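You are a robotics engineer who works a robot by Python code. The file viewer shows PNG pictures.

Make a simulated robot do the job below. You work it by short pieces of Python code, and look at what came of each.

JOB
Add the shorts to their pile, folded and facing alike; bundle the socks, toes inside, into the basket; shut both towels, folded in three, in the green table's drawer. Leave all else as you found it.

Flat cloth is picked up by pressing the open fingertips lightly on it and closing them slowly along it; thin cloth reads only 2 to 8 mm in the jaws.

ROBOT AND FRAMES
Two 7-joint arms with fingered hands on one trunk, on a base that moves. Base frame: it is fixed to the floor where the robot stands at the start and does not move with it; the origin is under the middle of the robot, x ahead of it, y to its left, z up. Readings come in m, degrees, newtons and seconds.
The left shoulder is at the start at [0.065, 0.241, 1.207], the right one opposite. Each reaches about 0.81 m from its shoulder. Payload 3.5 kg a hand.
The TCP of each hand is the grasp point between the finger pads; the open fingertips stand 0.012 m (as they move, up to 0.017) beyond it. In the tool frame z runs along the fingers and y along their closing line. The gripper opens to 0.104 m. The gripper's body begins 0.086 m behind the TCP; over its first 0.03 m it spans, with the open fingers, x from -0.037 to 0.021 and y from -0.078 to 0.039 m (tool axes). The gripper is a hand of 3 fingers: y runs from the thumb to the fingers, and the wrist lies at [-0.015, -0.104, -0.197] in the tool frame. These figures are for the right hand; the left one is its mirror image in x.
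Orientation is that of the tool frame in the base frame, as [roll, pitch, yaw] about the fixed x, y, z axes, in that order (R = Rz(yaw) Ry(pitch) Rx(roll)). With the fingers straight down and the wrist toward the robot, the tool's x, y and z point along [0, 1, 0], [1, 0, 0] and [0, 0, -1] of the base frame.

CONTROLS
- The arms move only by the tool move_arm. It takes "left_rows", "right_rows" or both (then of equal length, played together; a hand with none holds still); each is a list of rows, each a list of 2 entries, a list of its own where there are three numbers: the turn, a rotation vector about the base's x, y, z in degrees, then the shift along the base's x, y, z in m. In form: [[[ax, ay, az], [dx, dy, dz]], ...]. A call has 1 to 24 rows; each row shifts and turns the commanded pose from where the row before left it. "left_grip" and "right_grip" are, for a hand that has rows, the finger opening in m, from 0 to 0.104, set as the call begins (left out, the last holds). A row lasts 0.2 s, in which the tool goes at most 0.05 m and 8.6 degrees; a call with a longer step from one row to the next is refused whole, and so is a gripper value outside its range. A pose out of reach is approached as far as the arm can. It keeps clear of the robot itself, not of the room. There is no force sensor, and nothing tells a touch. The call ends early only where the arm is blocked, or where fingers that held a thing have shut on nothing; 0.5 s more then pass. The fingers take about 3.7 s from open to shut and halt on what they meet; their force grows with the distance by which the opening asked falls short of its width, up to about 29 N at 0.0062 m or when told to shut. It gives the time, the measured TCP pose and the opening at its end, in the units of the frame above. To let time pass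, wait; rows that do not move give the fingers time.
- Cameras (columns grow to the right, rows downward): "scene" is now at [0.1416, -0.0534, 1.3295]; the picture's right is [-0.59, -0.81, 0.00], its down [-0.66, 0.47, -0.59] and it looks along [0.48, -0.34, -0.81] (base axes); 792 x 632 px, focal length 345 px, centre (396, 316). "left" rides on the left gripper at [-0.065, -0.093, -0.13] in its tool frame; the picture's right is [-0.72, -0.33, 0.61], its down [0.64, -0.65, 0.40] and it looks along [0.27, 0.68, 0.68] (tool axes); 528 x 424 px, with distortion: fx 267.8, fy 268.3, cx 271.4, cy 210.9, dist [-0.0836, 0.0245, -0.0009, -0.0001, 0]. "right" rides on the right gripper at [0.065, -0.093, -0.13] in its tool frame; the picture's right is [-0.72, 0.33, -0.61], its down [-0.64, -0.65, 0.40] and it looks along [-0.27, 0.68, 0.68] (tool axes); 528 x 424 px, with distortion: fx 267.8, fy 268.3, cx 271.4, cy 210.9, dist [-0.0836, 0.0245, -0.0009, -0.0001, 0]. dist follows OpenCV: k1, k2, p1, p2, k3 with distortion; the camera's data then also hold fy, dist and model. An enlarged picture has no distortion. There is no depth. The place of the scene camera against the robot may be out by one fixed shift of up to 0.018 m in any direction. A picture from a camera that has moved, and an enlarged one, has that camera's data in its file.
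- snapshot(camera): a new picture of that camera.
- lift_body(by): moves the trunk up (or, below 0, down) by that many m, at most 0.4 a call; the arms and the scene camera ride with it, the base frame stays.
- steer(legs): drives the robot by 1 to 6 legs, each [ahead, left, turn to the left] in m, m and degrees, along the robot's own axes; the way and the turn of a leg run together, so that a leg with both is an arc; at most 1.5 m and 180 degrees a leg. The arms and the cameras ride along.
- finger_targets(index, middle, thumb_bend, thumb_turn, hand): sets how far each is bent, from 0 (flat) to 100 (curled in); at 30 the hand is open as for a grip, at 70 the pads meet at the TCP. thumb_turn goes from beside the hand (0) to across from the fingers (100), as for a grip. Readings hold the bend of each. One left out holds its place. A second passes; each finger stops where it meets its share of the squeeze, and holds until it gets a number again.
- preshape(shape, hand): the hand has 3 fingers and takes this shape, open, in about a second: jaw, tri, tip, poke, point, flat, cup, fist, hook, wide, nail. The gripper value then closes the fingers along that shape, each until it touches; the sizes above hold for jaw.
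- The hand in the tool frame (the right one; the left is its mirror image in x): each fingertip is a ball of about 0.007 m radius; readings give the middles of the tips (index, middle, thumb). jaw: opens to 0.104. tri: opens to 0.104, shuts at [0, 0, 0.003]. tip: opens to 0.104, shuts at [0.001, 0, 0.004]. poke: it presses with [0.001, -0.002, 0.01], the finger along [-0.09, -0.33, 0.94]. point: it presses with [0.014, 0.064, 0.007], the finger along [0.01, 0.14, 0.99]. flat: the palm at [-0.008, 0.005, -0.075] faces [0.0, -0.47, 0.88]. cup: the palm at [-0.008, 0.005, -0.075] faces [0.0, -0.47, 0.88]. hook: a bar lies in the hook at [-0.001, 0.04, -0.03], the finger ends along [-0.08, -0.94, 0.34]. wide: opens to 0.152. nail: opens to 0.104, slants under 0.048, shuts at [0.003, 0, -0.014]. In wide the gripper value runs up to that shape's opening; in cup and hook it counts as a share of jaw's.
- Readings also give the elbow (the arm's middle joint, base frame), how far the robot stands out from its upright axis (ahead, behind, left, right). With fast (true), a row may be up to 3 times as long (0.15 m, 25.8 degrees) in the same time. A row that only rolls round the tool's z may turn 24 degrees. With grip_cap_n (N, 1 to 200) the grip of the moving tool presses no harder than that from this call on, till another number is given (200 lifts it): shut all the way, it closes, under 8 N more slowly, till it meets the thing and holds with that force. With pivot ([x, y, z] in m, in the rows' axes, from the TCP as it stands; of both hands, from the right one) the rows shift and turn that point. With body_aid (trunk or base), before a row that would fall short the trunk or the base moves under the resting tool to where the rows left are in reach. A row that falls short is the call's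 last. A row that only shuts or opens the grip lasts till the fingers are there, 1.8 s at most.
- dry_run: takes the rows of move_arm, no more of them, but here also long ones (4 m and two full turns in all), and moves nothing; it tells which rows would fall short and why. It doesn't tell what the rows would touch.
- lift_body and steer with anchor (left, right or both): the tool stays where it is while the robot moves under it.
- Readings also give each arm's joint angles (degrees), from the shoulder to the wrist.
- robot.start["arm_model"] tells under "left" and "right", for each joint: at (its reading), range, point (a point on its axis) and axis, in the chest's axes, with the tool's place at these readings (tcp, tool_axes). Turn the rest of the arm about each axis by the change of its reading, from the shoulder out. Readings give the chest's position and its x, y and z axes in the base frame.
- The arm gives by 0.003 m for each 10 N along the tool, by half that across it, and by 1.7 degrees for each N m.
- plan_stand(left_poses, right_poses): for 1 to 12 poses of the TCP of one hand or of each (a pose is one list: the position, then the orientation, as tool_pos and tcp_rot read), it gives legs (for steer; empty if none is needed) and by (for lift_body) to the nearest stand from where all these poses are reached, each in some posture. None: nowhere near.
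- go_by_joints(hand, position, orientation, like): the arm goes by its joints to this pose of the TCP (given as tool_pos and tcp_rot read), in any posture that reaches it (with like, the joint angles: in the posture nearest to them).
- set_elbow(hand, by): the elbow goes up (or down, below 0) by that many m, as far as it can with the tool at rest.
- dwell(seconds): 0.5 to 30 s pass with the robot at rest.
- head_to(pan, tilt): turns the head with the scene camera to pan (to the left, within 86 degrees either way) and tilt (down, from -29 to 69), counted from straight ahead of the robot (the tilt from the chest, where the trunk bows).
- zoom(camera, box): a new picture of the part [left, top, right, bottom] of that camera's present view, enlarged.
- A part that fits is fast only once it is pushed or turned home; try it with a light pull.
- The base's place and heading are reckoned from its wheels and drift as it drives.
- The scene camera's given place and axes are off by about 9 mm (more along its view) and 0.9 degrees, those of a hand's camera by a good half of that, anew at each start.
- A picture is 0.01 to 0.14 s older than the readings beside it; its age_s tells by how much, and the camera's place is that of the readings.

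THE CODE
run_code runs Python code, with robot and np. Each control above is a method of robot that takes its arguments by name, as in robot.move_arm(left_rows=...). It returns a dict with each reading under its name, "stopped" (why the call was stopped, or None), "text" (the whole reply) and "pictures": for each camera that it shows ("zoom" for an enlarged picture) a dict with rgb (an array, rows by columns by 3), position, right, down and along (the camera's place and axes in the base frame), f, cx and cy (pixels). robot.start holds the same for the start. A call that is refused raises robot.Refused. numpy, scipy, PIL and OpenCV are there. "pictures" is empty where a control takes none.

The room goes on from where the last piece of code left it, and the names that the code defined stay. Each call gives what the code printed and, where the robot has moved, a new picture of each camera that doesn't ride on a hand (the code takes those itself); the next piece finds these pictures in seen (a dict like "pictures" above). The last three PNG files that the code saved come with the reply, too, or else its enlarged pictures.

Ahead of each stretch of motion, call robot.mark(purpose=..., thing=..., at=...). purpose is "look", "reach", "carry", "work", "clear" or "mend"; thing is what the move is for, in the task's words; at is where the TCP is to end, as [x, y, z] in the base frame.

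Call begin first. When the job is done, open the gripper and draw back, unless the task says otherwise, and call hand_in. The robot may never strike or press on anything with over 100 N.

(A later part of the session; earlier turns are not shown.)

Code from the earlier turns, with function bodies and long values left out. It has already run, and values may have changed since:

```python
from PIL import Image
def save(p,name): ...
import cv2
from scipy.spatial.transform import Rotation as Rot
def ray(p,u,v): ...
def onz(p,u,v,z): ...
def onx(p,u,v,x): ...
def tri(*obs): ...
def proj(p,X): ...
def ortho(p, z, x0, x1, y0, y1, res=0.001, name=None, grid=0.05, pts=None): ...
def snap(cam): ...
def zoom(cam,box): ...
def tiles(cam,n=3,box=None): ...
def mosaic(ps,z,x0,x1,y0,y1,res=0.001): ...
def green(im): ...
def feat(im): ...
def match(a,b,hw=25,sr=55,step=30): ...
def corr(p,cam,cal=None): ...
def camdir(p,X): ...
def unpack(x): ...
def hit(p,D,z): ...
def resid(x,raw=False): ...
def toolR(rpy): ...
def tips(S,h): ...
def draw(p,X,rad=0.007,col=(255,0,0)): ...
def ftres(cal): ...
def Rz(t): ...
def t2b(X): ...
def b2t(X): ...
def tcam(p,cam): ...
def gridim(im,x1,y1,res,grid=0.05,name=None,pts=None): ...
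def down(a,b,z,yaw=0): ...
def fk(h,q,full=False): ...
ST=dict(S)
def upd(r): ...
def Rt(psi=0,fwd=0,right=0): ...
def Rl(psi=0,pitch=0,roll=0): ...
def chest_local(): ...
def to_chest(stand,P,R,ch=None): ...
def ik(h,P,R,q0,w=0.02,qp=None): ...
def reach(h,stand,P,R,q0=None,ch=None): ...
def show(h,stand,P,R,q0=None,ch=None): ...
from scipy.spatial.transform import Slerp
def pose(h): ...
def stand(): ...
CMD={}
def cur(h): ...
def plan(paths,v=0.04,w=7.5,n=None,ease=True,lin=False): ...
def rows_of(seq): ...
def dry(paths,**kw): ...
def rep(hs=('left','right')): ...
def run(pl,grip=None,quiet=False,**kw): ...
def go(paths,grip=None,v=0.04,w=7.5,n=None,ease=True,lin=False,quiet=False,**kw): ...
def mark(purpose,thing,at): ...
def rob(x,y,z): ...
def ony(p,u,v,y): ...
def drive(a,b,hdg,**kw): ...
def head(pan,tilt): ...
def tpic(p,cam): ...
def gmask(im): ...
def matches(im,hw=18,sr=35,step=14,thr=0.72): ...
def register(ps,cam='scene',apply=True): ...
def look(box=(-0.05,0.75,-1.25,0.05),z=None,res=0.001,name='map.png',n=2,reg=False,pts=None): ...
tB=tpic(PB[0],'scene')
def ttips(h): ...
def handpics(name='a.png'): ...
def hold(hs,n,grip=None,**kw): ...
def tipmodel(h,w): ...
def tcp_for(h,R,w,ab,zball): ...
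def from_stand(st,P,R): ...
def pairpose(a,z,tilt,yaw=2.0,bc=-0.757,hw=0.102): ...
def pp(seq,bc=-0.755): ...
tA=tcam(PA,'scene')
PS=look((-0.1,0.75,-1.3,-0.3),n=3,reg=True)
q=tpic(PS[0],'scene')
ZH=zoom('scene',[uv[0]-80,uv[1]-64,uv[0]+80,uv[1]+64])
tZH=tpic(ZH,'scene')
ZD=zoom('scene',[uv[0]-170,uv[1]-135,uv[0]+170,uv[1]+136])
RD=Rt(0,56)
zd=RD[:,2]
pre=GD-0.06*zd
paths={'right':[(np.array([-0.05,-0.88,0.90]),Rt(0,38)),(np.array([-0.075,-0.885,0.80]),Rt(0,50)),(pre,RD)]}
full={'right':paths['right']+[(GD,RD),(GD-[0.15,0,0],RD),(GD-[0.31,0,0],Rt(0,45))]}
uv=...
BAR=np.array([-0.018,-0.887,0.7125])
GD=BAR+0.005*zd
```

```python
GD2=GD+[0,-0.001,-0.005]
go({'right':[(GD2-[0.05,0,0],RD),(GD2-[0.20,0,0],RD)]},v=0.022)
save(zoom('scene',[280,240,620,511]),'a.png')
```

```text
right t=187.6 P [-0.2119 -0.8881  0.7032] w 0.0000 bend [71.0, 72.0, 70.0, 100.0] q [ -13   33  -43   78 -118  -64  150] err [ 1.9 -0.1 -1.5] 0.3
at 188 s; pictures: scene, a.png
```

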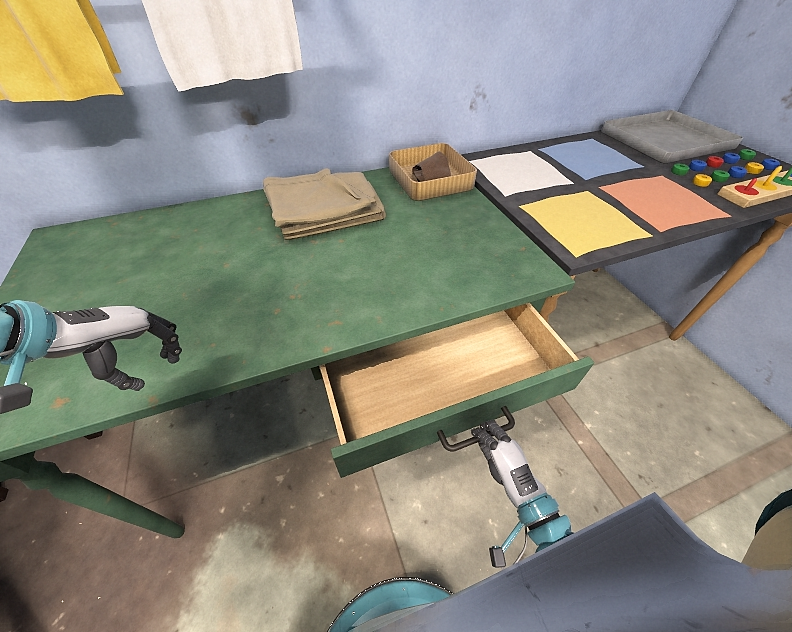

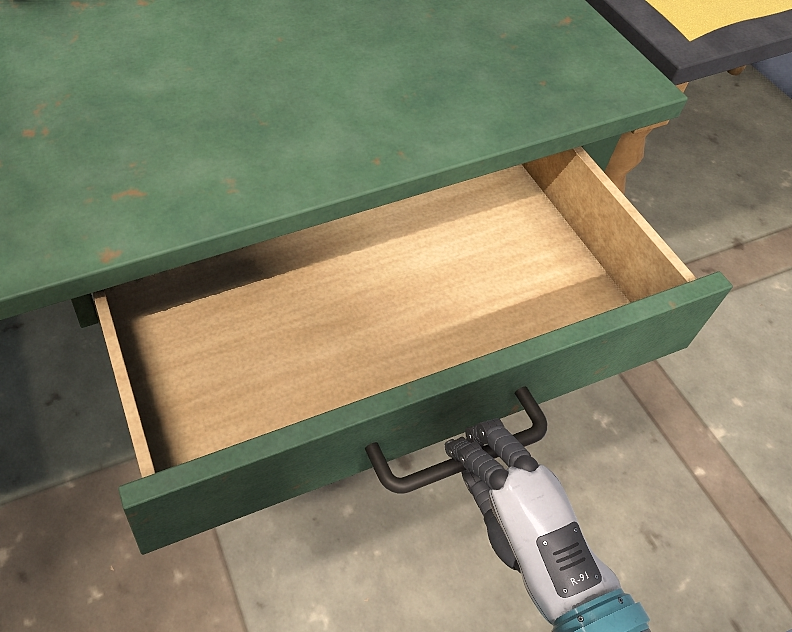

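```python
for d in (0.225,0.25,0.27,0.29,0.31):
    RDd=Rt(0,56-(d-0.2)*60)
    go({'right':[(GD2-[d,0,0],RDd)]},n=3,grip_cap_n=12)
    e=pose('right')[0][0]-CMD['right'][0][0]
    if e>0.0035 or ST['right_grip_width']>0.003: break
print(d,e)
save(zoom('scene',[280,270,660,573]),'a.png')
```

```text
right t=188.7 P [-0.2363 -0.8888  0.704 ] w 0.0000 bend [71.0, 72.0, 71.0, 100.0] q [ -17   35  -43   81 -118  -65  149] err [ 2.6 -0.8 -0.7] 0.4
right t=189.7 P [-0.2608 -0.8891  0.7035] w 0.0000 bend [71.0, 72.0, 71.0, 100.0] q [ -21   35  -42   83 -119  -65  148] err [ 3.1 -1.1 -1.2] 0.3
right t=190.6 P [-0.2803 -0.8891  0.7035] w 0.0000 bend [71.0, 72.0, 71.0, 100.0] q [ -23   36  -42   84 -119  -66  148] err [ 3.5 -1.1 -1.2] 0.5
0.27 0.0035103029839872457
at 191 s; pictures: scene, a.png
```

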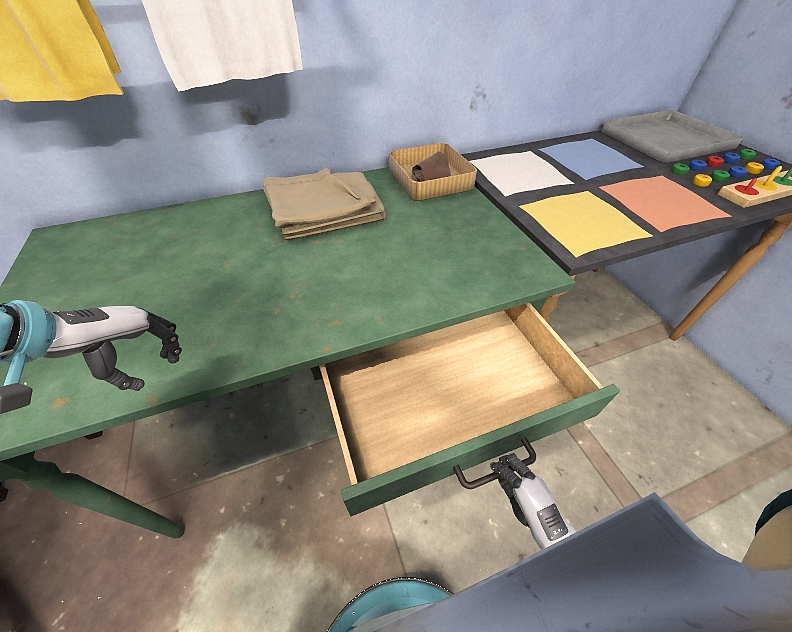

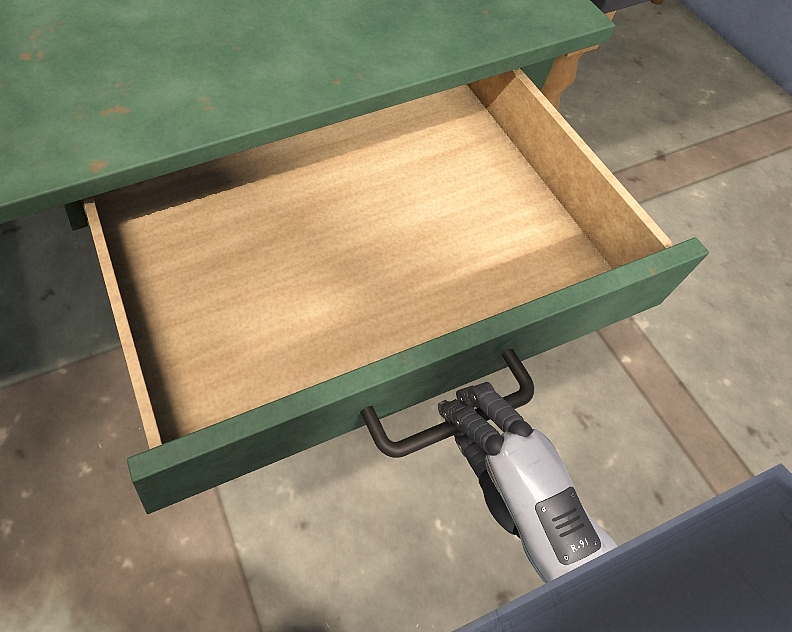

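```python
for d in (0.29,0.31):
    RDd=Rt(0,56-(d-0.2)*60)
    go({'right':[(GD2-[d,0,0],RDd)]},n=3)
    e=pose('right')[0][0]-CMD['right'][0][0]
    if e>0.006 or ST['right_grip_width']>0.003: break
print(d,e)
PD=snap('scene');tPD=tpic(PD,'scene')
ZD2=zoom('scene',[290,280,670,583]);tZD2=tpic(ZD2,'scene');save(ZD2,'a.png')
save(snap('left'),'b.png')
```

```text
right t=191.5 P [-0.301  -0.8892  0.7034] w 0.0000 bend [71.0, 72.0, 71.0, 100.0] q [ -26   37  -42   86 -118  -67  147] err [ 2.9 -1.2 -1.3] 0.2
right t=192.4 P [-0.3215 -0.8894  0.7033] w 0.0000 bend [71.0, 72.0, 71.0, 100.0] q [ -29   37  -43   87 -118  -68  146] err [ 2.4 -1.4 -1.4] 0.4
0.31 0.002393355908531569
at 192 s; pictures: scene, a.png, b.png
```

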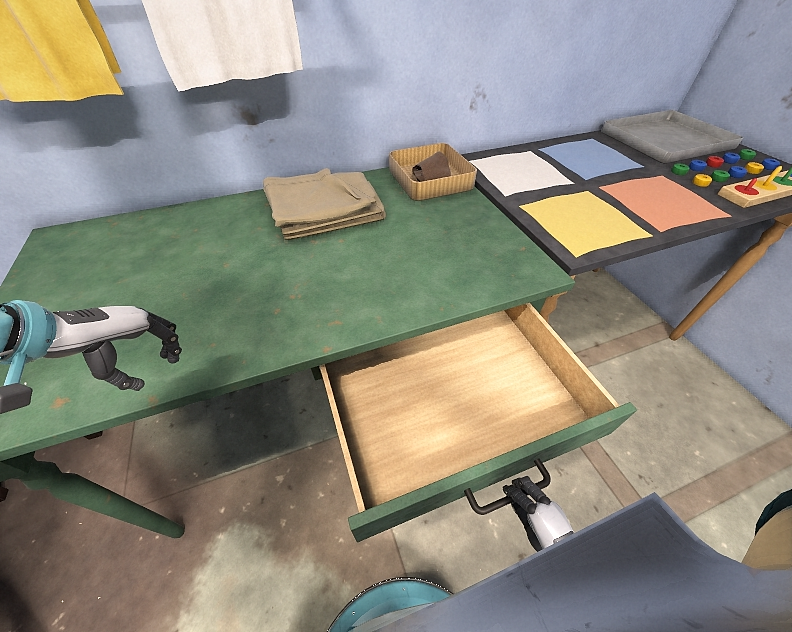

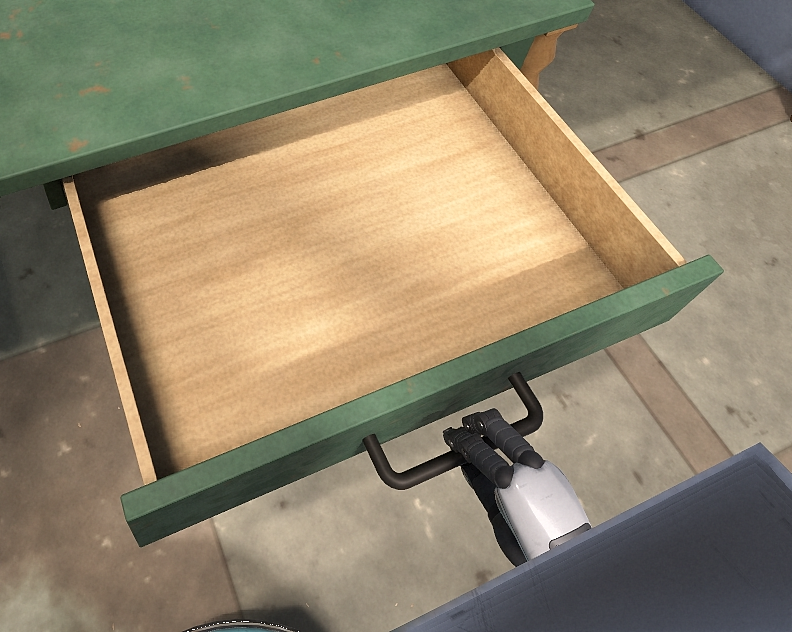

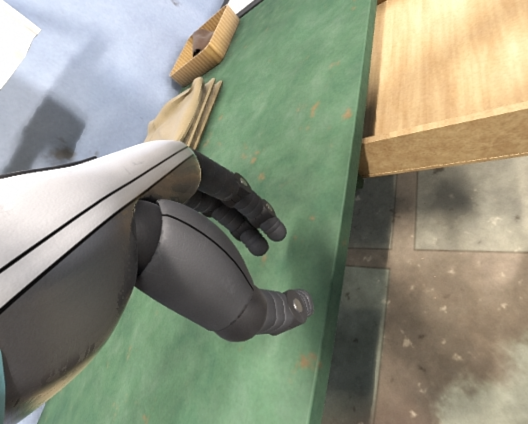

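```python
AF=-0.289
for n_,uv in dict(FLtop=(129,519),FLbot=(140,546),FRtop=(723,270)).items(): print(n_,onx(tZD2,*uv,AF))
zt_=onx(tZD2,129,519,AF)[2]
print('front inner top',onz(tZD2,121,496,zt_),onz(tZD2,709,255,zt_))
for zs in (0.755,0.76,0.765): print(zs,'left wall inner',onz(tZD2,156,480,zs),onz(tZD2,73,181,zs),'right wall inner',onz(tZD2,679,264,zs),onz(tZD2,496,52,zs))
def onb(p,u,v,b):
    o,d=ray(p,u,v);return o+d*(b-o[1])/d[1]
for bb in (-1.125,-1.13,-1.135): print(bb,'floor/right wall',onb(tZD2,620,288,bb),onb(tZD2,450,68,bb))
Lq=tpic(snap('left'),'left');print('left wall from left cam',onb(Lq,528,105,-0.632),onb(Lq,363,137,-0.632),onb(Lq,528,158,-0.632))
print('towel corners')
tPD_=tPD
print('white BL',tri((tB,610,150),(tA,356,318)),'white BR',tri((tB,762,134),(tA,450,302)))
for A in (0.485,): print('white top',onx(tA,352,216,A),onx(tA,457,214,A),'yellow top',onx(tA,181,219,A),onx(tA,312,217,A))
save(zoom('scene',[0,0,320,255]),'a.png')
```

```text
FLtop [-0.289  -0.6226  0.7676]
FLbot [-0.289  -0.6211  0.665 ]
FRtop [-0.289  -1.1572  0.7613]
front inner top [-0.2735 -0.6211  0.7676] [-0.275  -1.1514  0.7676]
0.755 left wall inner [-0.2696 -0.6471  0.755 ] [ 0.0061 -0.6482  0.755 ] right wall inner [-0.2696 -1.1309  0.755 ] [ 0.0067 -1.1321  0.755 ]
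0.76 left wall inner [-0.2708 -0.6471  0.76  ] [ 0.0026 -0.6482  0.76  ] right wall inner [-0.2707 -1.1268  0.76  ] [ 0.0032 -1.128   0.76  ]
0.765 left wall inner [-0.2719 -0.6472  0.765 ] [-0.0009 -0.6482  0.765 ] right wall inner [-0.2719 -1.1227  0.765 ] [-0.0004 -1.1239  0.765 ]
-1.125 floor/right wall [-0.25   -1.125   0.6727] [ 0.0572 -1.125   0.679 ]
-1.13 floor/right wall [-0.2483 -1.13    0.6656] [ 0.0621 -1.13    0.672 ]
-1.135 floor/right wall [-0.2467 -1.135   0.6586] [ 0.067  -1.135   0.6651]
left wall from left cam [-0.1734 -0.632   0.7689] [-0.0038 -0.632   0.7785] [-0.1775 -0.632   0.6697]
towel corners
white BL (array([ 0.4837, -0.5238,  1.1288]), array([0.001, 0.001])) white BR (array([ 0.4854, -0.7703,  1.1459]), array([0.0007, 0.0007]))
white top [ 0.485  -0.5264  1.3659] [ 0.485  -0.7793  1.3654] yellow top [ 0.485 -0.187  1.367] [ 0.485  -0.4397  1.3656]
at 192 s; pictures: a.png
```

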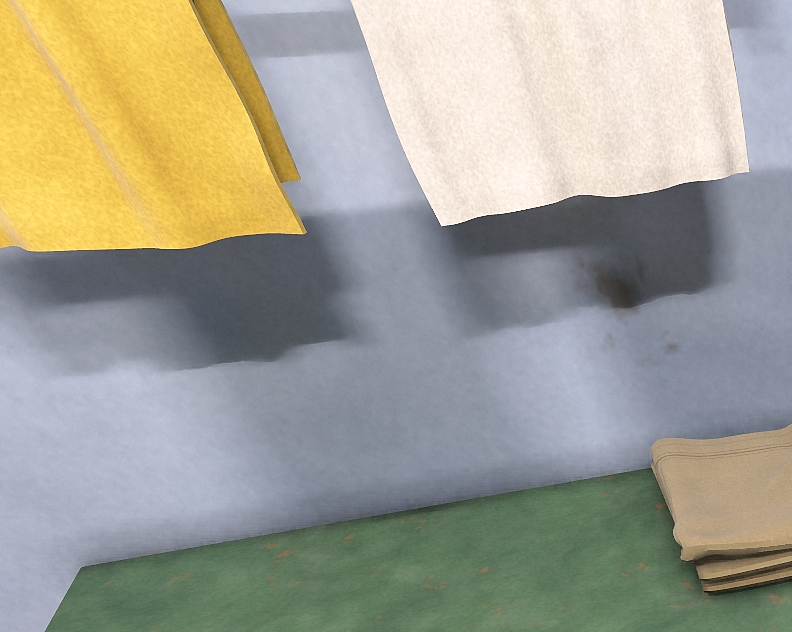

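```python
def Rtw(h,phi=50,theta=0,yaw=0):
    s_=1 if h=='left' else -1
    return Rz(np.radians(yaw))@Rot.from_rotvec([0,np.radians(theta),0]).as_matrix()@Rz(np.radians(-s_*phi))@Rt(s_*90,90)
print(Rtw('left').T.round(2),Rtw('right',50,90).T.round(2))
STW=(-0.215,-0.42,-10);STD=(-0.555,-0.888,0)
for h,b_,s_ in (('left',-0.553,1),('right',-0.751,-1)):
    q=show(h,STW,[0.477,b_,1.287],Rtw(h),q0=[50,10,-20,70,0,0,70])
    q=show(h,STW,[0.36,b_+0.05,1.40],Rtw(h,50,0),q0=q)
    q=show(h,STW,[0.25,b_+0.1,1.47],Rtw(h,50,20),q0=q)
    for a_,z_,t_ in((-0.10,1.25,50),(-0.20,1.03,70),(-0.06,0.84,70),(-0.2,0.71,70),(-0.2,0.71,90)):
        q=show(h,STD,[a_,-0.888+s_*0.1,z_],Rtw(h,50,t_),q0=q)
```

```text
[[-0.    0.   -1.  ]
 [ 0.77  0.64  0.  ]
 [ 0.64 -0.77 -0.  ]] [[ 1.    0.    0.  ]
 [ 0.   -0.64 -0.77]
 [-0.    0.77 -0.64]]
  left [ 0.48 -0.55  1.29] q [ 62. -22. -15.  84. -29. -55. 107.] err 0.000 0.0 elb [ 0.28  0.12 -0.11] wr [0.43 0.03 0.12] ext 0.470
  left [ 0.36 -0.5   1.4 ] q [ 71. -22. -18. 108. -24. -88.  99.] err 0.000 0.0 elb [ 0.29  0.12 -0.06] wr [0.29 0.06 0.21] ext 0.386
  left [ 0.25 -0.45  1.47] q [ 103.  -22.   -2.  108.  -36. -114.   83.] err 0.125 23.1 elb [0.29 0.13 0.09] wr [0.17 0.14 0.34] ext 0.387
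  left [-0.1  -0.79  1.25] q [  96.  -22.   10.  132. -111. -114.   18.] err 0.306 63.5 elb [0.3  0.13 0.06] wr [0.14 0.23 0.27] ext 0.291
  left [-0.2  -0.79  1.03] q [  53.  -22.  -19.  143. -121. -114.   14.] err 0.268 74.0 elb [ 0.26  0.12 -0.14] wr [0.19 0.14 0.13] ext 0.239
  left [-0.06 -0.79  0.84] q [ 18. -22.   7. 107.  -8. -98.  79.] err 0.000 0.0 elb [ 0.14  0.13 -0.26] wr [ 0.38  0.18 -0.13] ext 0.390
  left [-0.2  -0.79  0.71] q [-13. -22.   5. 112.  -0. -72.  72.] err 0.000 0.0 elb [-0.02  0.13 -0.28] wr [ 0.26  0.18 -0.28] ext 0.373
  left [-0.2  -0.79  0.71] q [  1. -22.   8. 104.  -8. -97.  78.] err 0.000 0.0 elb [ 0.05  0.13 -0.28] wr [ 0.33  0.18 -0.26] ext 0.402
  right [ 0.48 -0.75  1.29] q [ 69.  22. -13.  76.  50. -45.  76.] err 0.000 0.0 elb [ 0.29 -0.35 -0.08] wr [ 0.49 -0.33  0.12] ext 0.492
  right [ 0.36 -0.7   1.4 ] q [ 74.  19.  -5. 104.  38. -76.  94.] err 0.000 0.0 elb [ 0.3  -0.34 -0.05] wr [ 0.35 -0.3   0.22] ext 0.402
  right [ 0.25 -0.65  1.47] q [ 101.   19.  -12.  104.   50. -114.  116.] err 0.000 0.1 elb [ 0.3  -0.33  0.08] wr [ 0.23 -0.27  0.35] ext 0.404
  right [-0.1  -0.99  1.25] q [  93.   34.  -40.  127.   74. -114.  162.] err 0.000 0.0 elb [ 0.28 -0.39  0.04] wr [ 0.24 -0.19  0.22] ext 0.313
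  right [-0.2  -0.99  1.03] q [  53.   38.  -40.  143.   64. -114.  171.] err 0.030 6.1 elb [ 0.23 -0.41 -0.13] wr [ 0.25 -0.19  0.03] ext 0.240
  right [-0.06 -0.99  0.84] q [ 26.  20. -29. 108.  27. -90. 123.] err 0.000 0.0 elb [ 0.17 -0.33 -0.25] wr [ 0.38 -0.19 -0.13] ext 0.389
  right [-0.2  -0.99  0.71] q [-11.   7. -16. 112.   8. -70. 104.] err 0.000 0.0 elb [-0.01 -0.27 -0.3 ] wr [ 0.26 -0.19 -0.28] ext 0.372
  right [-0.2  -0.99  0.71] q [  0.  -4.  -7. 104.   8. -97.  97.] err 0.000 0.0 elb [ 0.05 -0.21 -0.3 ] wr [ 0.33 -0.19 -0.26] ext 0.401
at 192 s; pictures: none, as the robot has not moved
```

```python
Pn,Rn=cur('right');zd=Rn[:,2]
paths={'right':[(Pn-0.045*zd,Rn),(Pn+[-0.035,-0.02,0.10],Rt(-5,42)),(Pn+[0.08,-0.02,0.22],Rt(-20,42))]}
if dry(paths):
    mark('clear','drawer',paths['right'][-1][0])
    hold(['right'],4,{'right':0.04},grip_cap_n=200)
    go(paths,v=0.035)
    mark('reach','towels',[0.477,-0.751,1.287])
    r=upd(robot.lift_body(by=0.16));CMD.clear();print(r['text'])
```

```text
dry 9 rows: right hand would fall short: row 8, 9 (row 8: joint 4 at its end (1 is at the shoulder); short by 0.029 m and 2.0 degrees; the last pose is in reach with the trunk moved by 0.05 m; with body_aid the robot looks for a place from which the rows are in reach)
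at 192 s; pictures: scene
```

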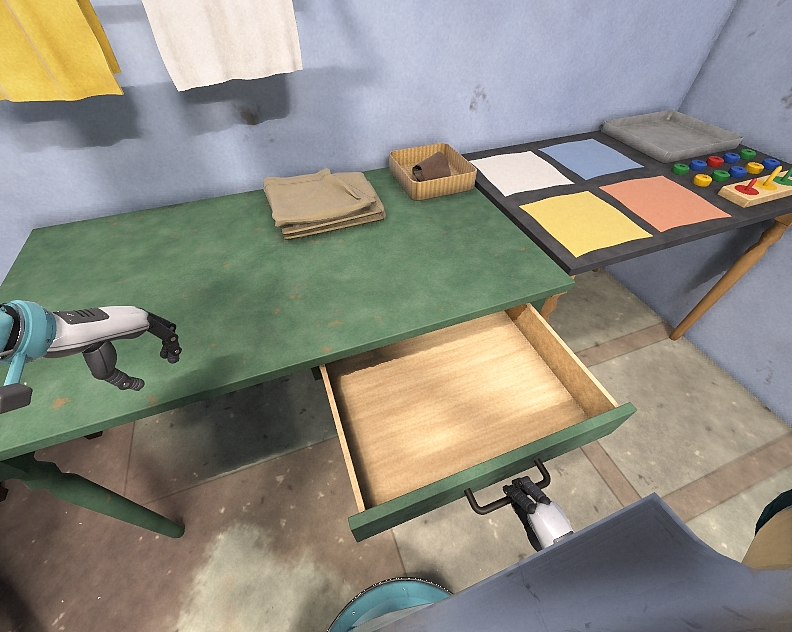

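```python
paths={'right':[(Pn-0.04*zd,Rn),(Pn+[-0.04,-0.005,0.06],Rt(0,48))]}
if dry(paths):
    mark('clear','drawer',paths['right'][-1][0])
    hold(['right'],4,{'right':0.04},grip_cap_n=200)
    go(paths,v=0.025)
    mark('reach','towels',[0.477,-0.751,1.287])
    r=upd(robot.lift_body(by=0.16));CMD.clear();print(r['text']);rep()
```

```text
dry 4 rows: every row is in reach
right t=194.6 P [-0.3242 -0.8889  0.7042] w 0.0392 bend [54.0, 54.0, 55.0, 100.0] q [ -29   37  -43   87 -118  -69  146] err [-0.4 -0.9 -0.5] 0.4
right t=196.1 P [-0.3638 -0.8933  0.7646] w 0.0392 bend [54.0, 54.0, 55.0, 100.0] q [ -42   45  -40  104 -116  -71  140] err [ 0.  -0.3 -0.1] 0.3
time: 198.6
left_tool_pos: [0.4505, 0.0067, 1.0884]
left_tcp_rot: [179.9, -0.1, 47.4]
left_grip_width: 0.0385
left_shape: jaw
left_bend: [56.0, 56.0, 55.0, 100.0]
left_fingertips: [[-0.006, 0.0246, 0.004], [0.0115, 0.0268, 0.0026], [0.0, -0.0272, 0.0029]]
left_joint angles: [55.2, 44.2, -52.0, 92.9, 72.7, -64.5, -13.3]
left_elbow: [0.132, 0.206, 1.245]
right_tool_pos: [0.1805, -0.5046, 0.9238]
right_tcp_rot: [131.7, -0.1, 96.6]
right_grip_width: 0.0392
right_shape: jaw
right_bend: [54.0, 54.0, 55.0, 100.0]
right_fingertips: [[0.0065, 0.0261, 0.0042], [-0.0107, 0.0271, 0.0035], [-0.0003, -0.0268, 0.0028]]
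right_joint angles: [-37.9, 49.4, -48.0, 104.6, -108.4, -72.3, 136.1]
right_elbow: [-0.072, -0.717, 1.195]
trunk travel left (down, up): [-0.464, 0.29]
robot x, y, heading: [-0.0439, -0.2551, 7.1]
stands out: [0.58, 0.24, 0.51, 0.53]
chest position: [-0.028, -0.252, 1.3707]
chest axes: [[0.9916, 0.1252, -0.0338], [-0.1252, 0.9921, 0.0], [0.0335, 0.0042, 0.9994]]
head pan, tilt: [-20.1, 50.0]
left t=198.6 P [-0.0347 -0.4183  1.0884] w 0.0385 bend [56.0, 56.0, 55.0, 100.0] q [ 55  44 -52  93  73 -64 -13]
right t=198.6 P [-0.3635 -0.8939  0.9238] w 0.0392 bend [54.0, 54.0, 55.0, 100.0] q [ -38   49  -48  105 -108  -72  136]
at 199 s; pictures: scene
```

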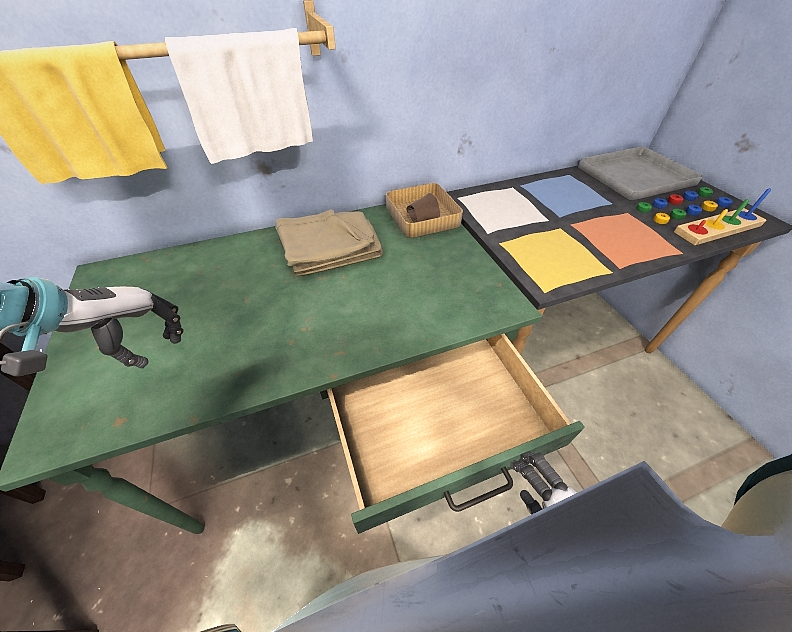

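```python
STW=(-0.215,-0.41,-14);STD=(-0.575,-0.888,0)
def dry2(seqs):
    r=robot.dry_run(**{h+'_rows':rows_of([cur(h)]+list(q)) for h,q in seqs.items()})
    print(' | '.join(l for l in r['text'].split('\n') if 'fingertips' not in l));return 'short' not in r['text']
def tw(h,a,bc,z,phi=50,theta=0,yaw=0,hw=0.099):
    s_=1 if h=='left' else -1
    return np.array([a,bc,z])+Rz(np.radians(yaw))@[0,s_*hw,0],Rtw(h,phi,theta,yaw)
seqs={}
for h in('left','right'):
    q=[from_stand(STW,*tw(h,0.39,-0.652,1.287,hw=0.13)),from_stand(STW,*tw(h,0.477,-0.652,1.287,hw=0.13)),from_stand(STW,*tw(h,0.477,-0.652,1.287)),
       from_stand(STW,*tw(h,0.36,-0.60,1.41,yaw=-7)),from_stand(STW,*tw(h,0.265,-0.53,1.48,yaw=-14))]
    q+=[from_stand(STD,*tw(h,a_,-0.888,z_,ph,th)) for a_,z_,ph,th in((-0.10,1.25,50,20),(-0.17,1.1,50,35),(-0.21,0.99,50,45),(-0.06,0.83,50,55),(-0.2,0.715,45,70))]
    q+=[from_stand(STD,*tw(h,-0.2,-0.888,0.73,25,70,hw=0.135))]
    seqs[h]=q
dry2(seqs)
def sim(h,seq,q0=None,steps=12):
    q=np.array(ST[h+'_joint angles'] if q0 is None else q0,float);P0_,R0_=cur(h);s_=stand()
    for P,R in seq:
        sl=Slerp([0,1],Rot.from_matrix([R0_,R]))
        for t in np.linspace(0,1,steps+1)[1:]:
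            Pc,Rc=to_chest(s_,P0_*(1-t)+P*t,sl(t).as_matrix());q,ep,er=ik(h,Pc,Rc,q,w=0.0)
        print(' ',h,q.round(0),'%.3f %.1f'%(ep,er));P0_,R0_=P,R
for h in seqs: sim(h,seqs[h])
```

```text
every row is in reach
  left [ 23. -22. -15. 102. -37. -39. 105.] 0.000 0.0
  left [ 38. -19.  -7.  81. -34. -32. 109.] 0.000 0.0
  left [ 41. -22.  -7.  75. -43. -30. 116.] 0.000 0.0
  left [ 39. -16. -15. 114. -17. -64.  94.] 0.000 0.0
  left [ 48. -13.  -7. 135.  -2. -92.  86.] 0.000 0.0
  left [ 11.  -9. -11. 140.  -1. -80.  87.] 0.000 0.0
  left [-14.  -6. -12. 139.  -0. -69.  88.] 0.000 0.0
  left [-23.  -4. -11. 128.   2. -59.  89.] 0.000 0.0
  left [ 13.  -4.  -6.  66.  10. -42.  86.] 0.000 0.0
  left [  1.  -7.  -5.  61.  -0. -40.  92.] 0.000 0.0
  left [ -1. -14.  -3.  67. -35. -49. 112.] 0.000 0.0
  right [ 65.  49. -65.  80.  12.  -0. 150.] 0.000 0.0
  right [ 78.  30. -79.  44.  12.  15. 155.] 0.000 0.0
  right [ 75.  30. -74.  51.  12.   8. 152.] 0.000 0.0
  right [ 76.  51. -64. 109.  15. -38. 154.] 0.000 0.0
  right [ 86.  47. -61. 135.  20. -78. 159.] 0.000 0.0
  right [ 63.  51. -74. 140.   5. -76. 170.] 0.000 0.0
  right [ 38.  51. -75. 139.  -6. -73. 171.] 0.000 0.0
  right [ 22.  48. -73. 129. -10. -64. 171.] 0.000 0.0
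  right [ 39.  25. -79.  66.  17. -30. 157.] 0.000 0.0
  right [ 27.  21. -82.  61.  15. -34. 161.] 0.000 0.0
  right [ 27.  19. -82.  67.   7. -61. 168.] 0.000 0.0
at 199 s; pictures: scene
```

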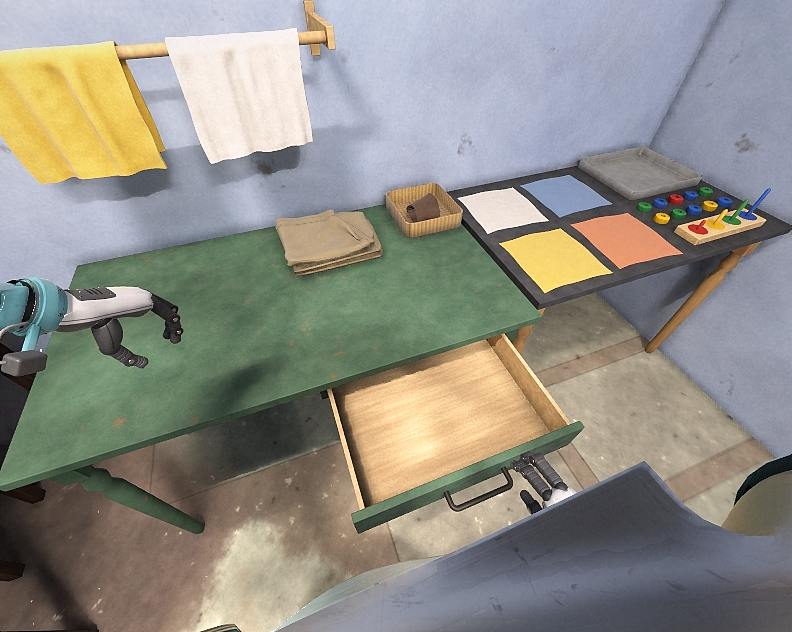

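```python
def legs_to(pts):
    s_=stand().copy();legs=[]
    for a,b,hdg in pts:
        d=Rz(np.radians(s_[2])).T@np.array([a-s_[0],b-s_[1],0]);th=np.radians(hdg-s_[2])
        V=np.eye(2) if abs(th)<1e-4 else np.array([[np.sin(th),-(1-np.cos(th))],[1-np.cos(th),np.sin(th)]])/th
        l=np.linalg.solve(V,d[:2]);legs.append([float(l[0]),float(l[1]),float(np.degrees(th))]);s_=np.array([a,b,hdg])
    return legs
def drive2(pts):
    r=upd(robot.steer(legs=legs_to(pts)));CMD.clear();print('drive',r['stopped'],'stand',stand(),'t',ST['time']);return r
paths={h:[from_stand(STW,*tw(h,0.37,-0.652,1.287,hw=0.135))] for h in('left','right')}
if dry(paths,v=0.045,w=8.2):
    go(paths,grip={'left':0.042,'right':0.042},v=0.045,w=8.2)
    head(-8,25)
    drive2([(-0.46,-0.42,-3),STW])
    PS=look((0,0.75,-1.25,-0.1),n=2,reg=True);rep();print(stand())
    Image.fromarray(np.hstack([snap('left')['rgb'],snap('right')['rgb']]).astype(np.uint8)).save('b.png')
```

```text
dry 17 rows: every row is in reach
left t=202.6 P [ 0.036  -0.5791  1.2887] w 0.0423 bend [54.0, 54.0, 53.0, 100.0] q [ 25 -10 -26 107 -39 -50 119] err [-0.6 -0.2  1.7] 0.2
right t=202.6 P [ 0.103  -0.8409  1.2884] w 0.0413 bend [54.0, 54.0, 54.0, 100.0] q [ 62  52 -63  85   9  -1 153] err [-0.2 -0.3  1.4] 0.4
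drive None stand [ -0.2153  -0.3978 -13.624 ] t 207.9
reg n 586/615 scale 1.0000 dth 0.38 shift at centre [-3.8 -1.8] mm centre [ 0.39 -0.73]
left t=207.9 P [ 0.3604 -0.5053  1.2876] w 0.0423 bend [54.0, 54.0, 53.0, 100.0] q [ 27  -5 -30 107 -38 -54 125]
right t=207.9 P [ 0.3637 -0.7767  1.2878] w 0.0413 bend [54.0, 54.0, 54.0, 100.0] q [ 62  52 -63  85   9  -1 153]
[ -0.2213  -0.4037 -13.2397]
at 208 s; pictures: scene, map.png, b.png
```

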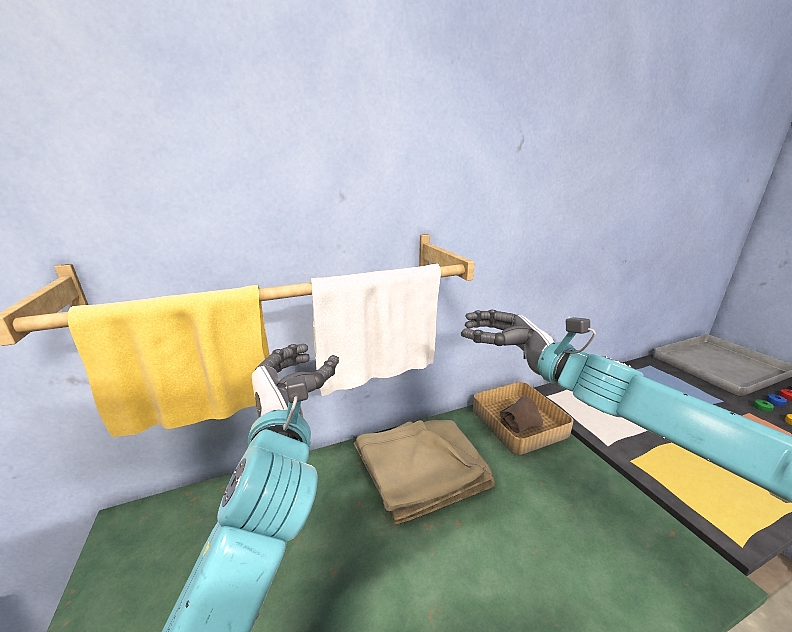

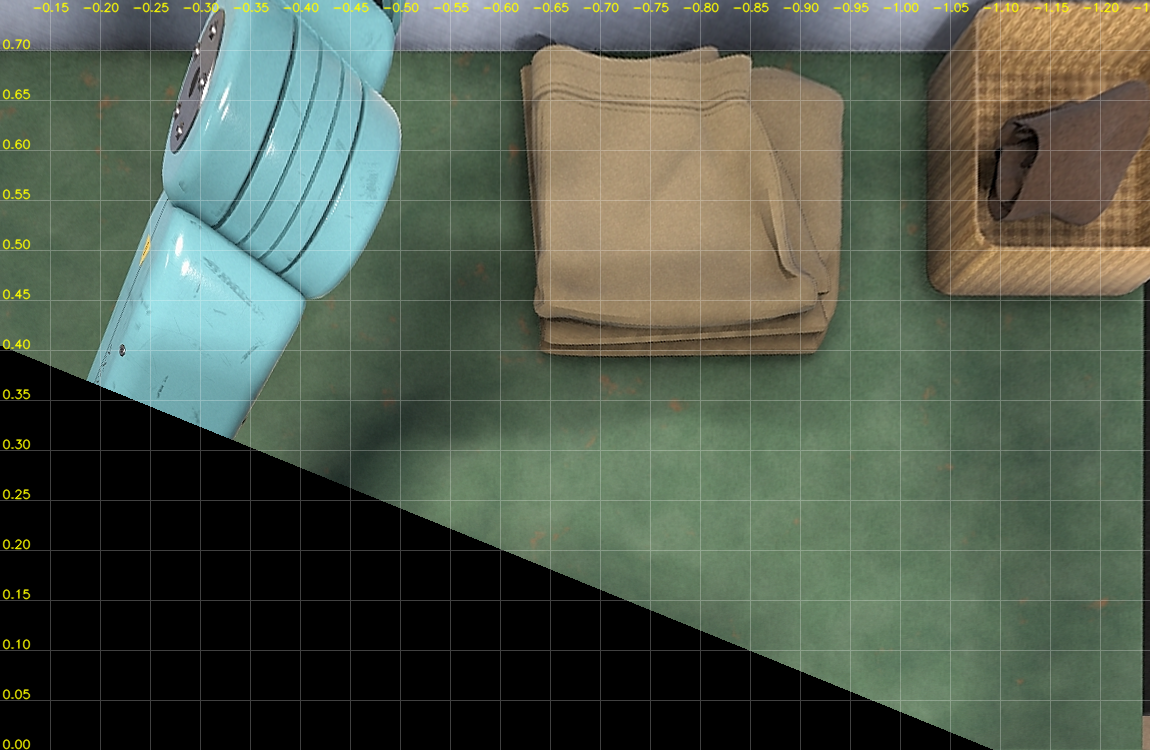

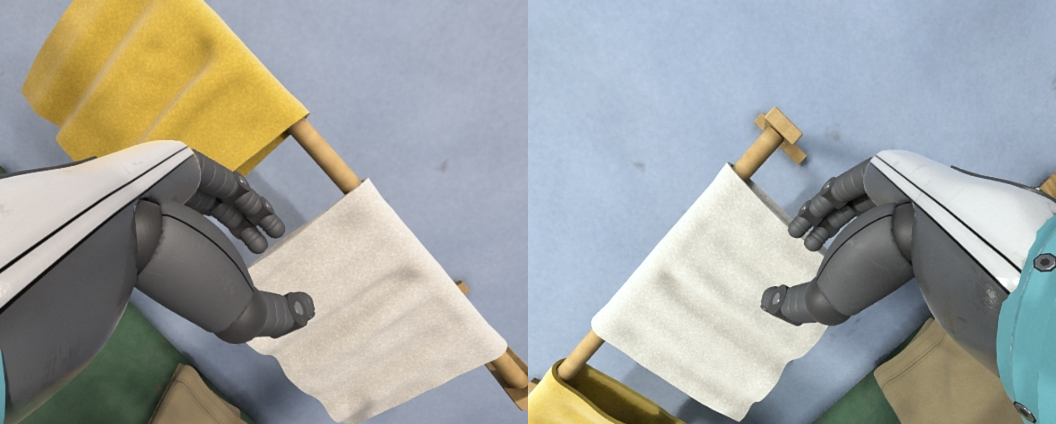

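```python
def onplane(p,a,b0,b1,z0,z1,res=0.0005):
    "rectify on the plane a=const; up=+z, left=+b"
    zs=np.arange(z1,z0,-res);bs=np.arange(b1,b0,-res);Zg,Bg=np.meshgrid(zs,bs,indexing='ij');G=np.stack([np.full_like(Zg,a),Bg,Zg],-1)
    out=np.zeros(Zg.shape+(3,),np.uint8);best=np.zeros(Zg.shape)
    for q in p:
        uv=proj(q,G).astype(np.float32);H,W=q['rgb'].shape[:2]
        m=np.minimum(np.minimum(uv[...,0],W-1-uv[...,0]),np.minimum(uv[...,1],H-1-uv[...,1]));sc=np.where(m>1,q['f']+m*0.5,0)
        im=cv2.remap(np.asarray(q['rgb']).astype(np.uint8),uv[...,0],uv[...,1],cv2.INTER_CUBIC);k=sc>best;out[k]=im[k];best[k]=sc[k]
    return gridim(out,z1,b1,res,grid=0.025 if res<0.0004 else 0.05)
def allcams():
    return {'left':[tpic(p,'left') for p in [snap('left')]+tiles('left',2)],'right':[tpic(p,'right') for p in [snap('right')]+tiles('right',2)],'scene':[tpic(p,'scene') for p in [snap('scene')]+tiles('scene',3,(0,200,520,460))]}
AC=allcams()
ims=[onplane(AC[c],0.485,-0.88,-0.40,1.09,1.42,0.0006) for c in AC]
Image.fromarray(ims[0]).save('a.png');Image.fromarray(ims[1]).save('b.png');Image.fromarray(ims[2]).save('c.png')
for c in AC: print(c,AC[c][0]['position'])
```

```text
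left [ 0.2128 -0.4675  1.3501]
right [ 0.2017 -0.8197  1.3554]
scene [-0.1026 -0.4497  1.5462]
at 208 s; pictures: a.png, b.png, c.png
```

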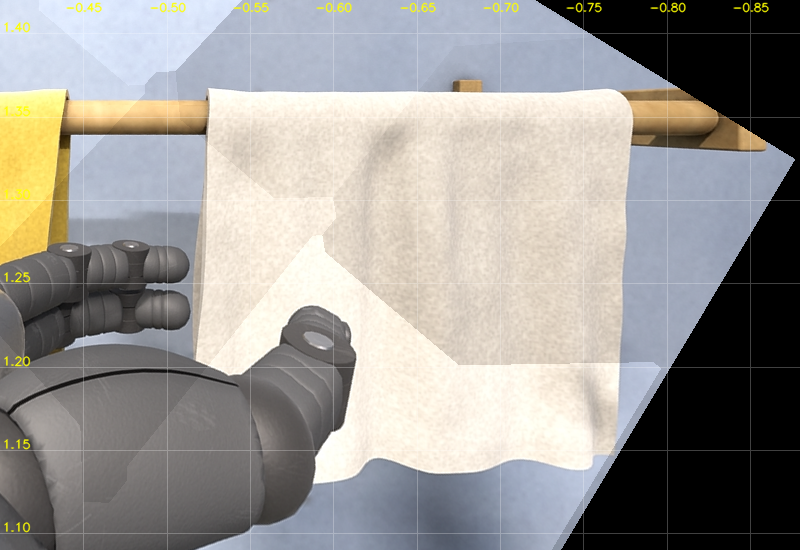

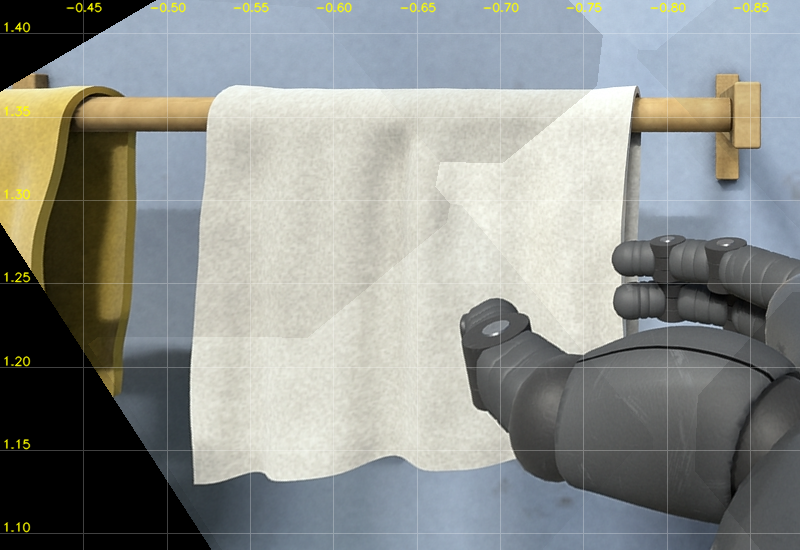

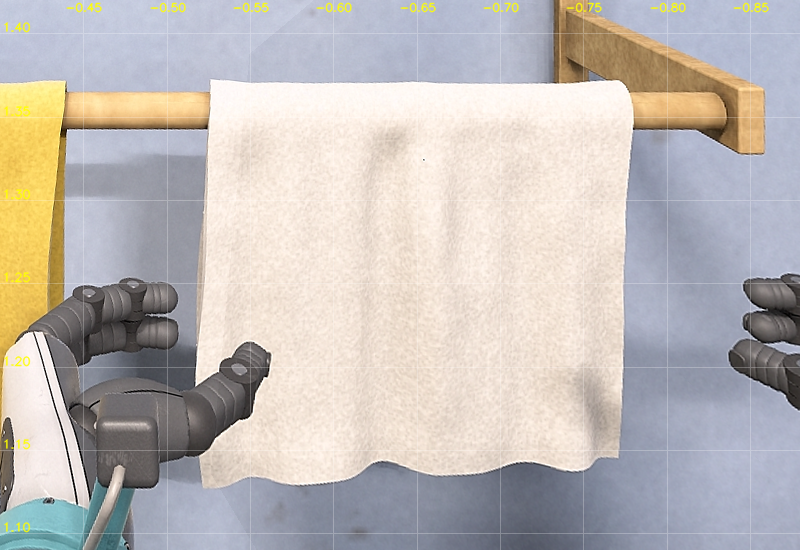

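```python
GL=np.array([0.476,-0.549,1.286]);GR=np.array([0.476,-0.748,1.297]);RL=Rtw('left');RR=Rtw('right')
paths={'left':[(GL+[-0.03,0.031,0],RL),(GL+[0,0.029,0],RL)],'right':[(GR+[-0.03,-0.032,0],RR),(GR+[0,-0.030,0],RR)]}
if dry(paths):
    mark('reach','towels',GR)
    go(paths,v=0.025)
    print(ttips('left'),ttips('right'))
    handpics('a.png')
    Image.fromarray(np.hstack([snap('left')['rgb'],snap('right')['rgb']]).astype(np.uint8)).save('b.png')
```

```text
dry 5 rows: every row is in reach
left t=210.3 P [ 0.4744 -0.5205  1.2864] w 0.0423 bend [54.0, 54.0, 53.0, 100.0] q [ 47   0 -33  77 -35 -44 142] err [-1.6 -0.5  0.4] 0.3
right t=210.3 P [ 0.4748 -0.7776  1.2968] w 0.0413 bend [54.0, 54.0, 54.0, 100.0] q [ 79  29 -80  41  10  16 158] err [-1.2  0.4 -0.2] 0.1
[[ 0.498  -0.5054  1.2926]
 [ 0.4977 -0.5048  1.2756]
 [ 0.4542 -0.5412  1.2868]] [[ 0.499  -0.7925  1.3031]
 [ 0.4988 -0.7921  1.2861]
 [ 0.4544 -0.7562  1.296 ]]
at 210 s; pictures: scene, a.png, b.png
```

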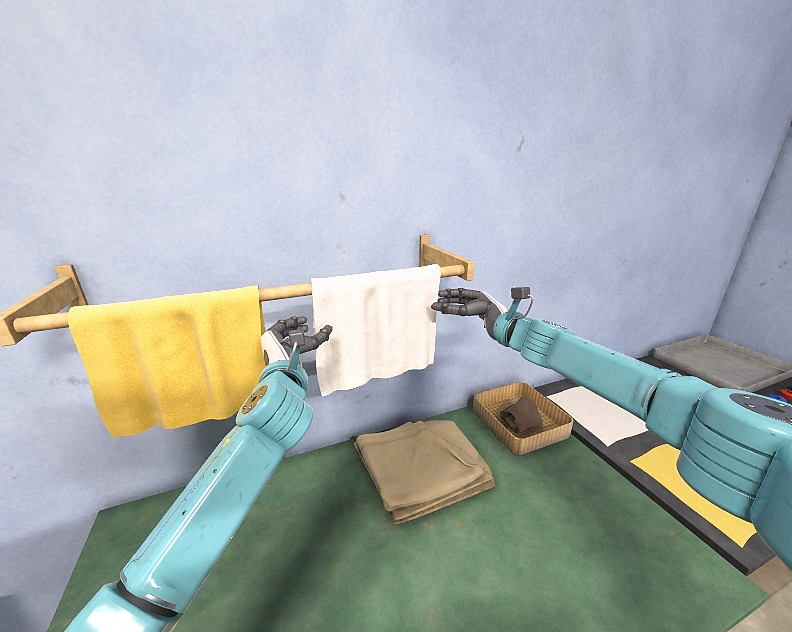

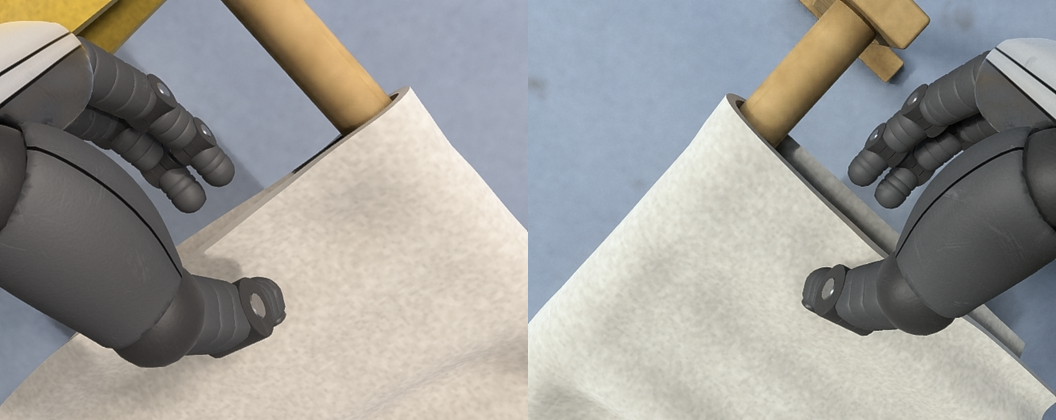

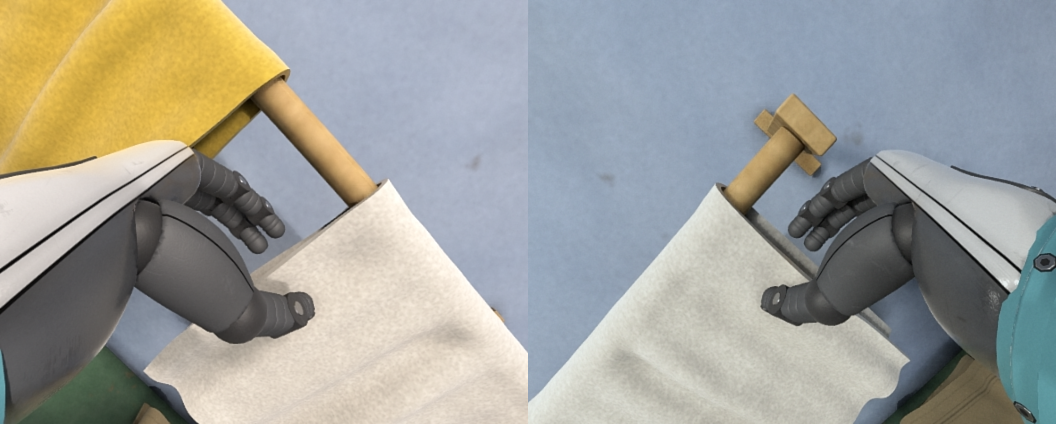

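```python
GL=GL+[0.001,0,0];GR=GR+[0.001,0,0]
go({'left':[(GL,RL)],'right':[(GR,RR)]},v=0.009)
handpics('a.png')
save(zoom('scene',[260,240,520,447]),'b.png')
```

```text
left t=211.9 P [ 0.4757 -0.5503  1.2867] w 0.0423 bend [54.0, 54.0, 53.0, 100.0] q [ 52  -1 -40  71 -36 -45 150] err [-1.3 -1.3  0.7] 0.2
right t=211.9 P [ 0.4758 -0.7471  1.2973] w 0.0413 bend [54.0, 54.0, 54.0, 100.0] q [ 78  29 -77  48  11   9 156] err [-1.2  0.9  0.3] 0.1
at 212 s; pictures: scene, a.png, b.png
```

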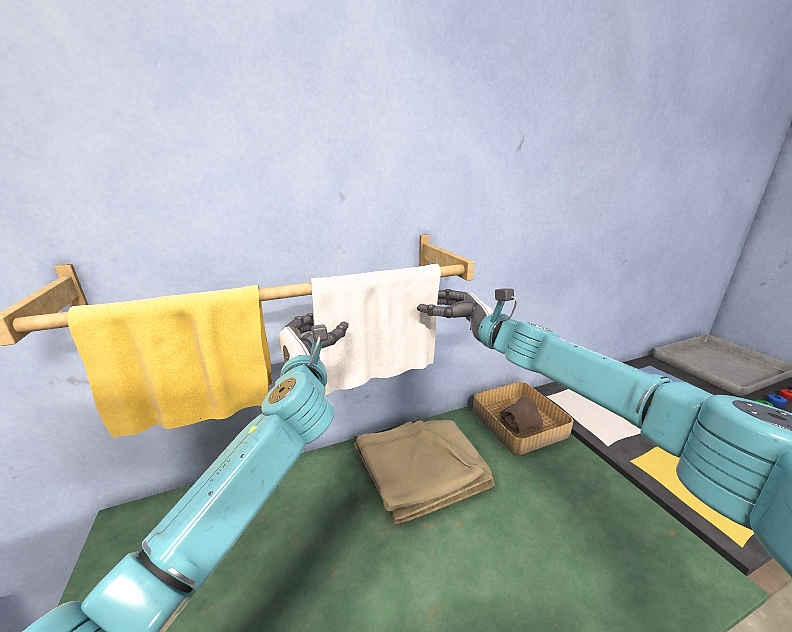

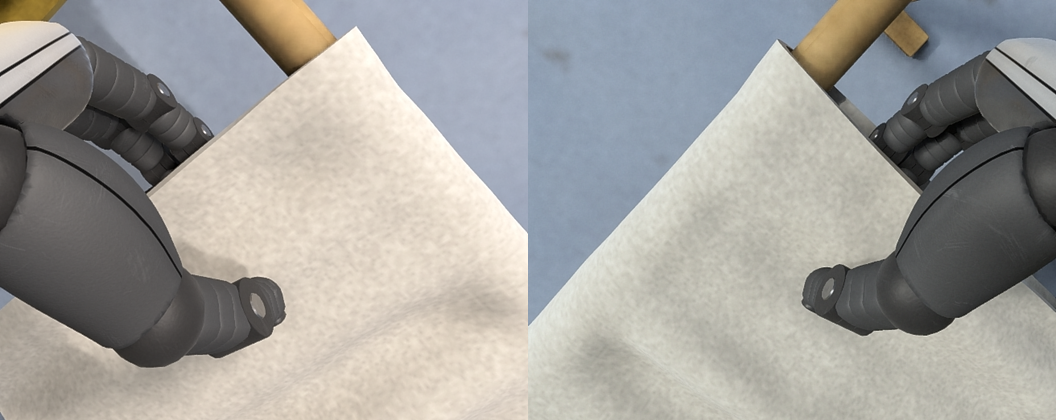

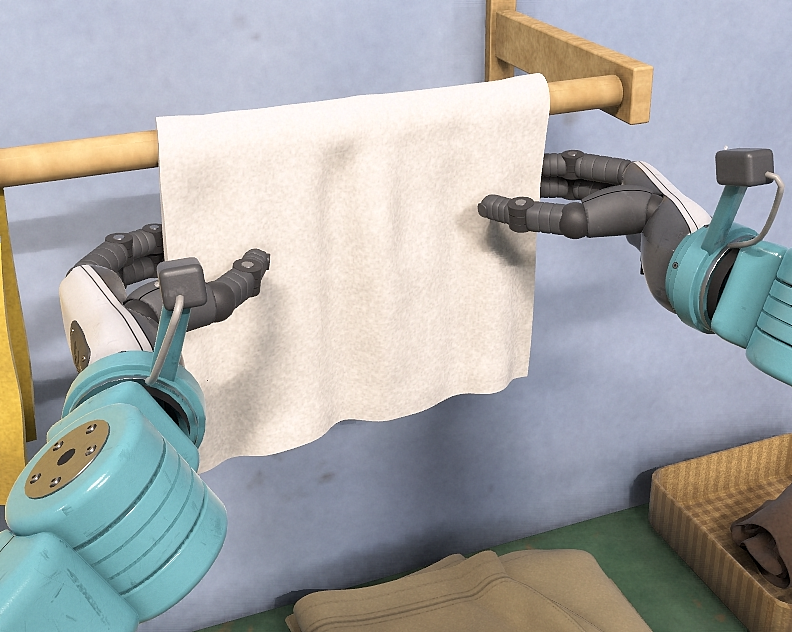

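```python
hold(['left','right'],8,{'left':0,'right':0})
handpics('a.png')
mark('carry','towels',[0.27,-0.63,1.48])
go({'left':[(GL+[-0.05,0.002,0.03],RL)],'right':[(GR+[-0.05,-0.002,0.025],RR)]},v=0.015)
Image.fromarray(np.hstack([snap('left')['rgb'],snap('right')['rgb']]).astype(np.uint8)).save('b.png')
save(zoom('scene',[260,240,520,447]),'c.png')
```

```text
left t=215.8 P [ 0.4757 -0.5501  1.2865] w 0.0000 bend [69.0, 71.0, 70.0, 100.0] q [ 52  -1 -40  71 -36 -45 149] err [-1.3 -1.1  0.5] 0.2
right t=215.8 P [ 0.4759 -0.7472  1.2972] w 0.0000 bend [70.0, 70.0, 70.0, 100.0] q [ 78  29 -77  48  10   9 156] err [-1.1  0.8  0.2] 0.1
left t=218.2 P [ 0.4258 -0.5479  1.3163] w 0.0000 bend [69.0, 71.0, 70.0, 100.0] q [ 48   0 -41  87 -32 -56 142] err [-1.2 -0.9  0.3] 0.2
right t=218.2 P [ 0.4262 -0.7495  1.322 ] w 0.0000 bend [70.0, 70.0, 70.0, 100.0] q [ 76  42 -74  71  12  -2 155] err [-0.8  0.5  0. ] 0.1
at 219 s; pictures: scene, a.png, b.png, c.png
```

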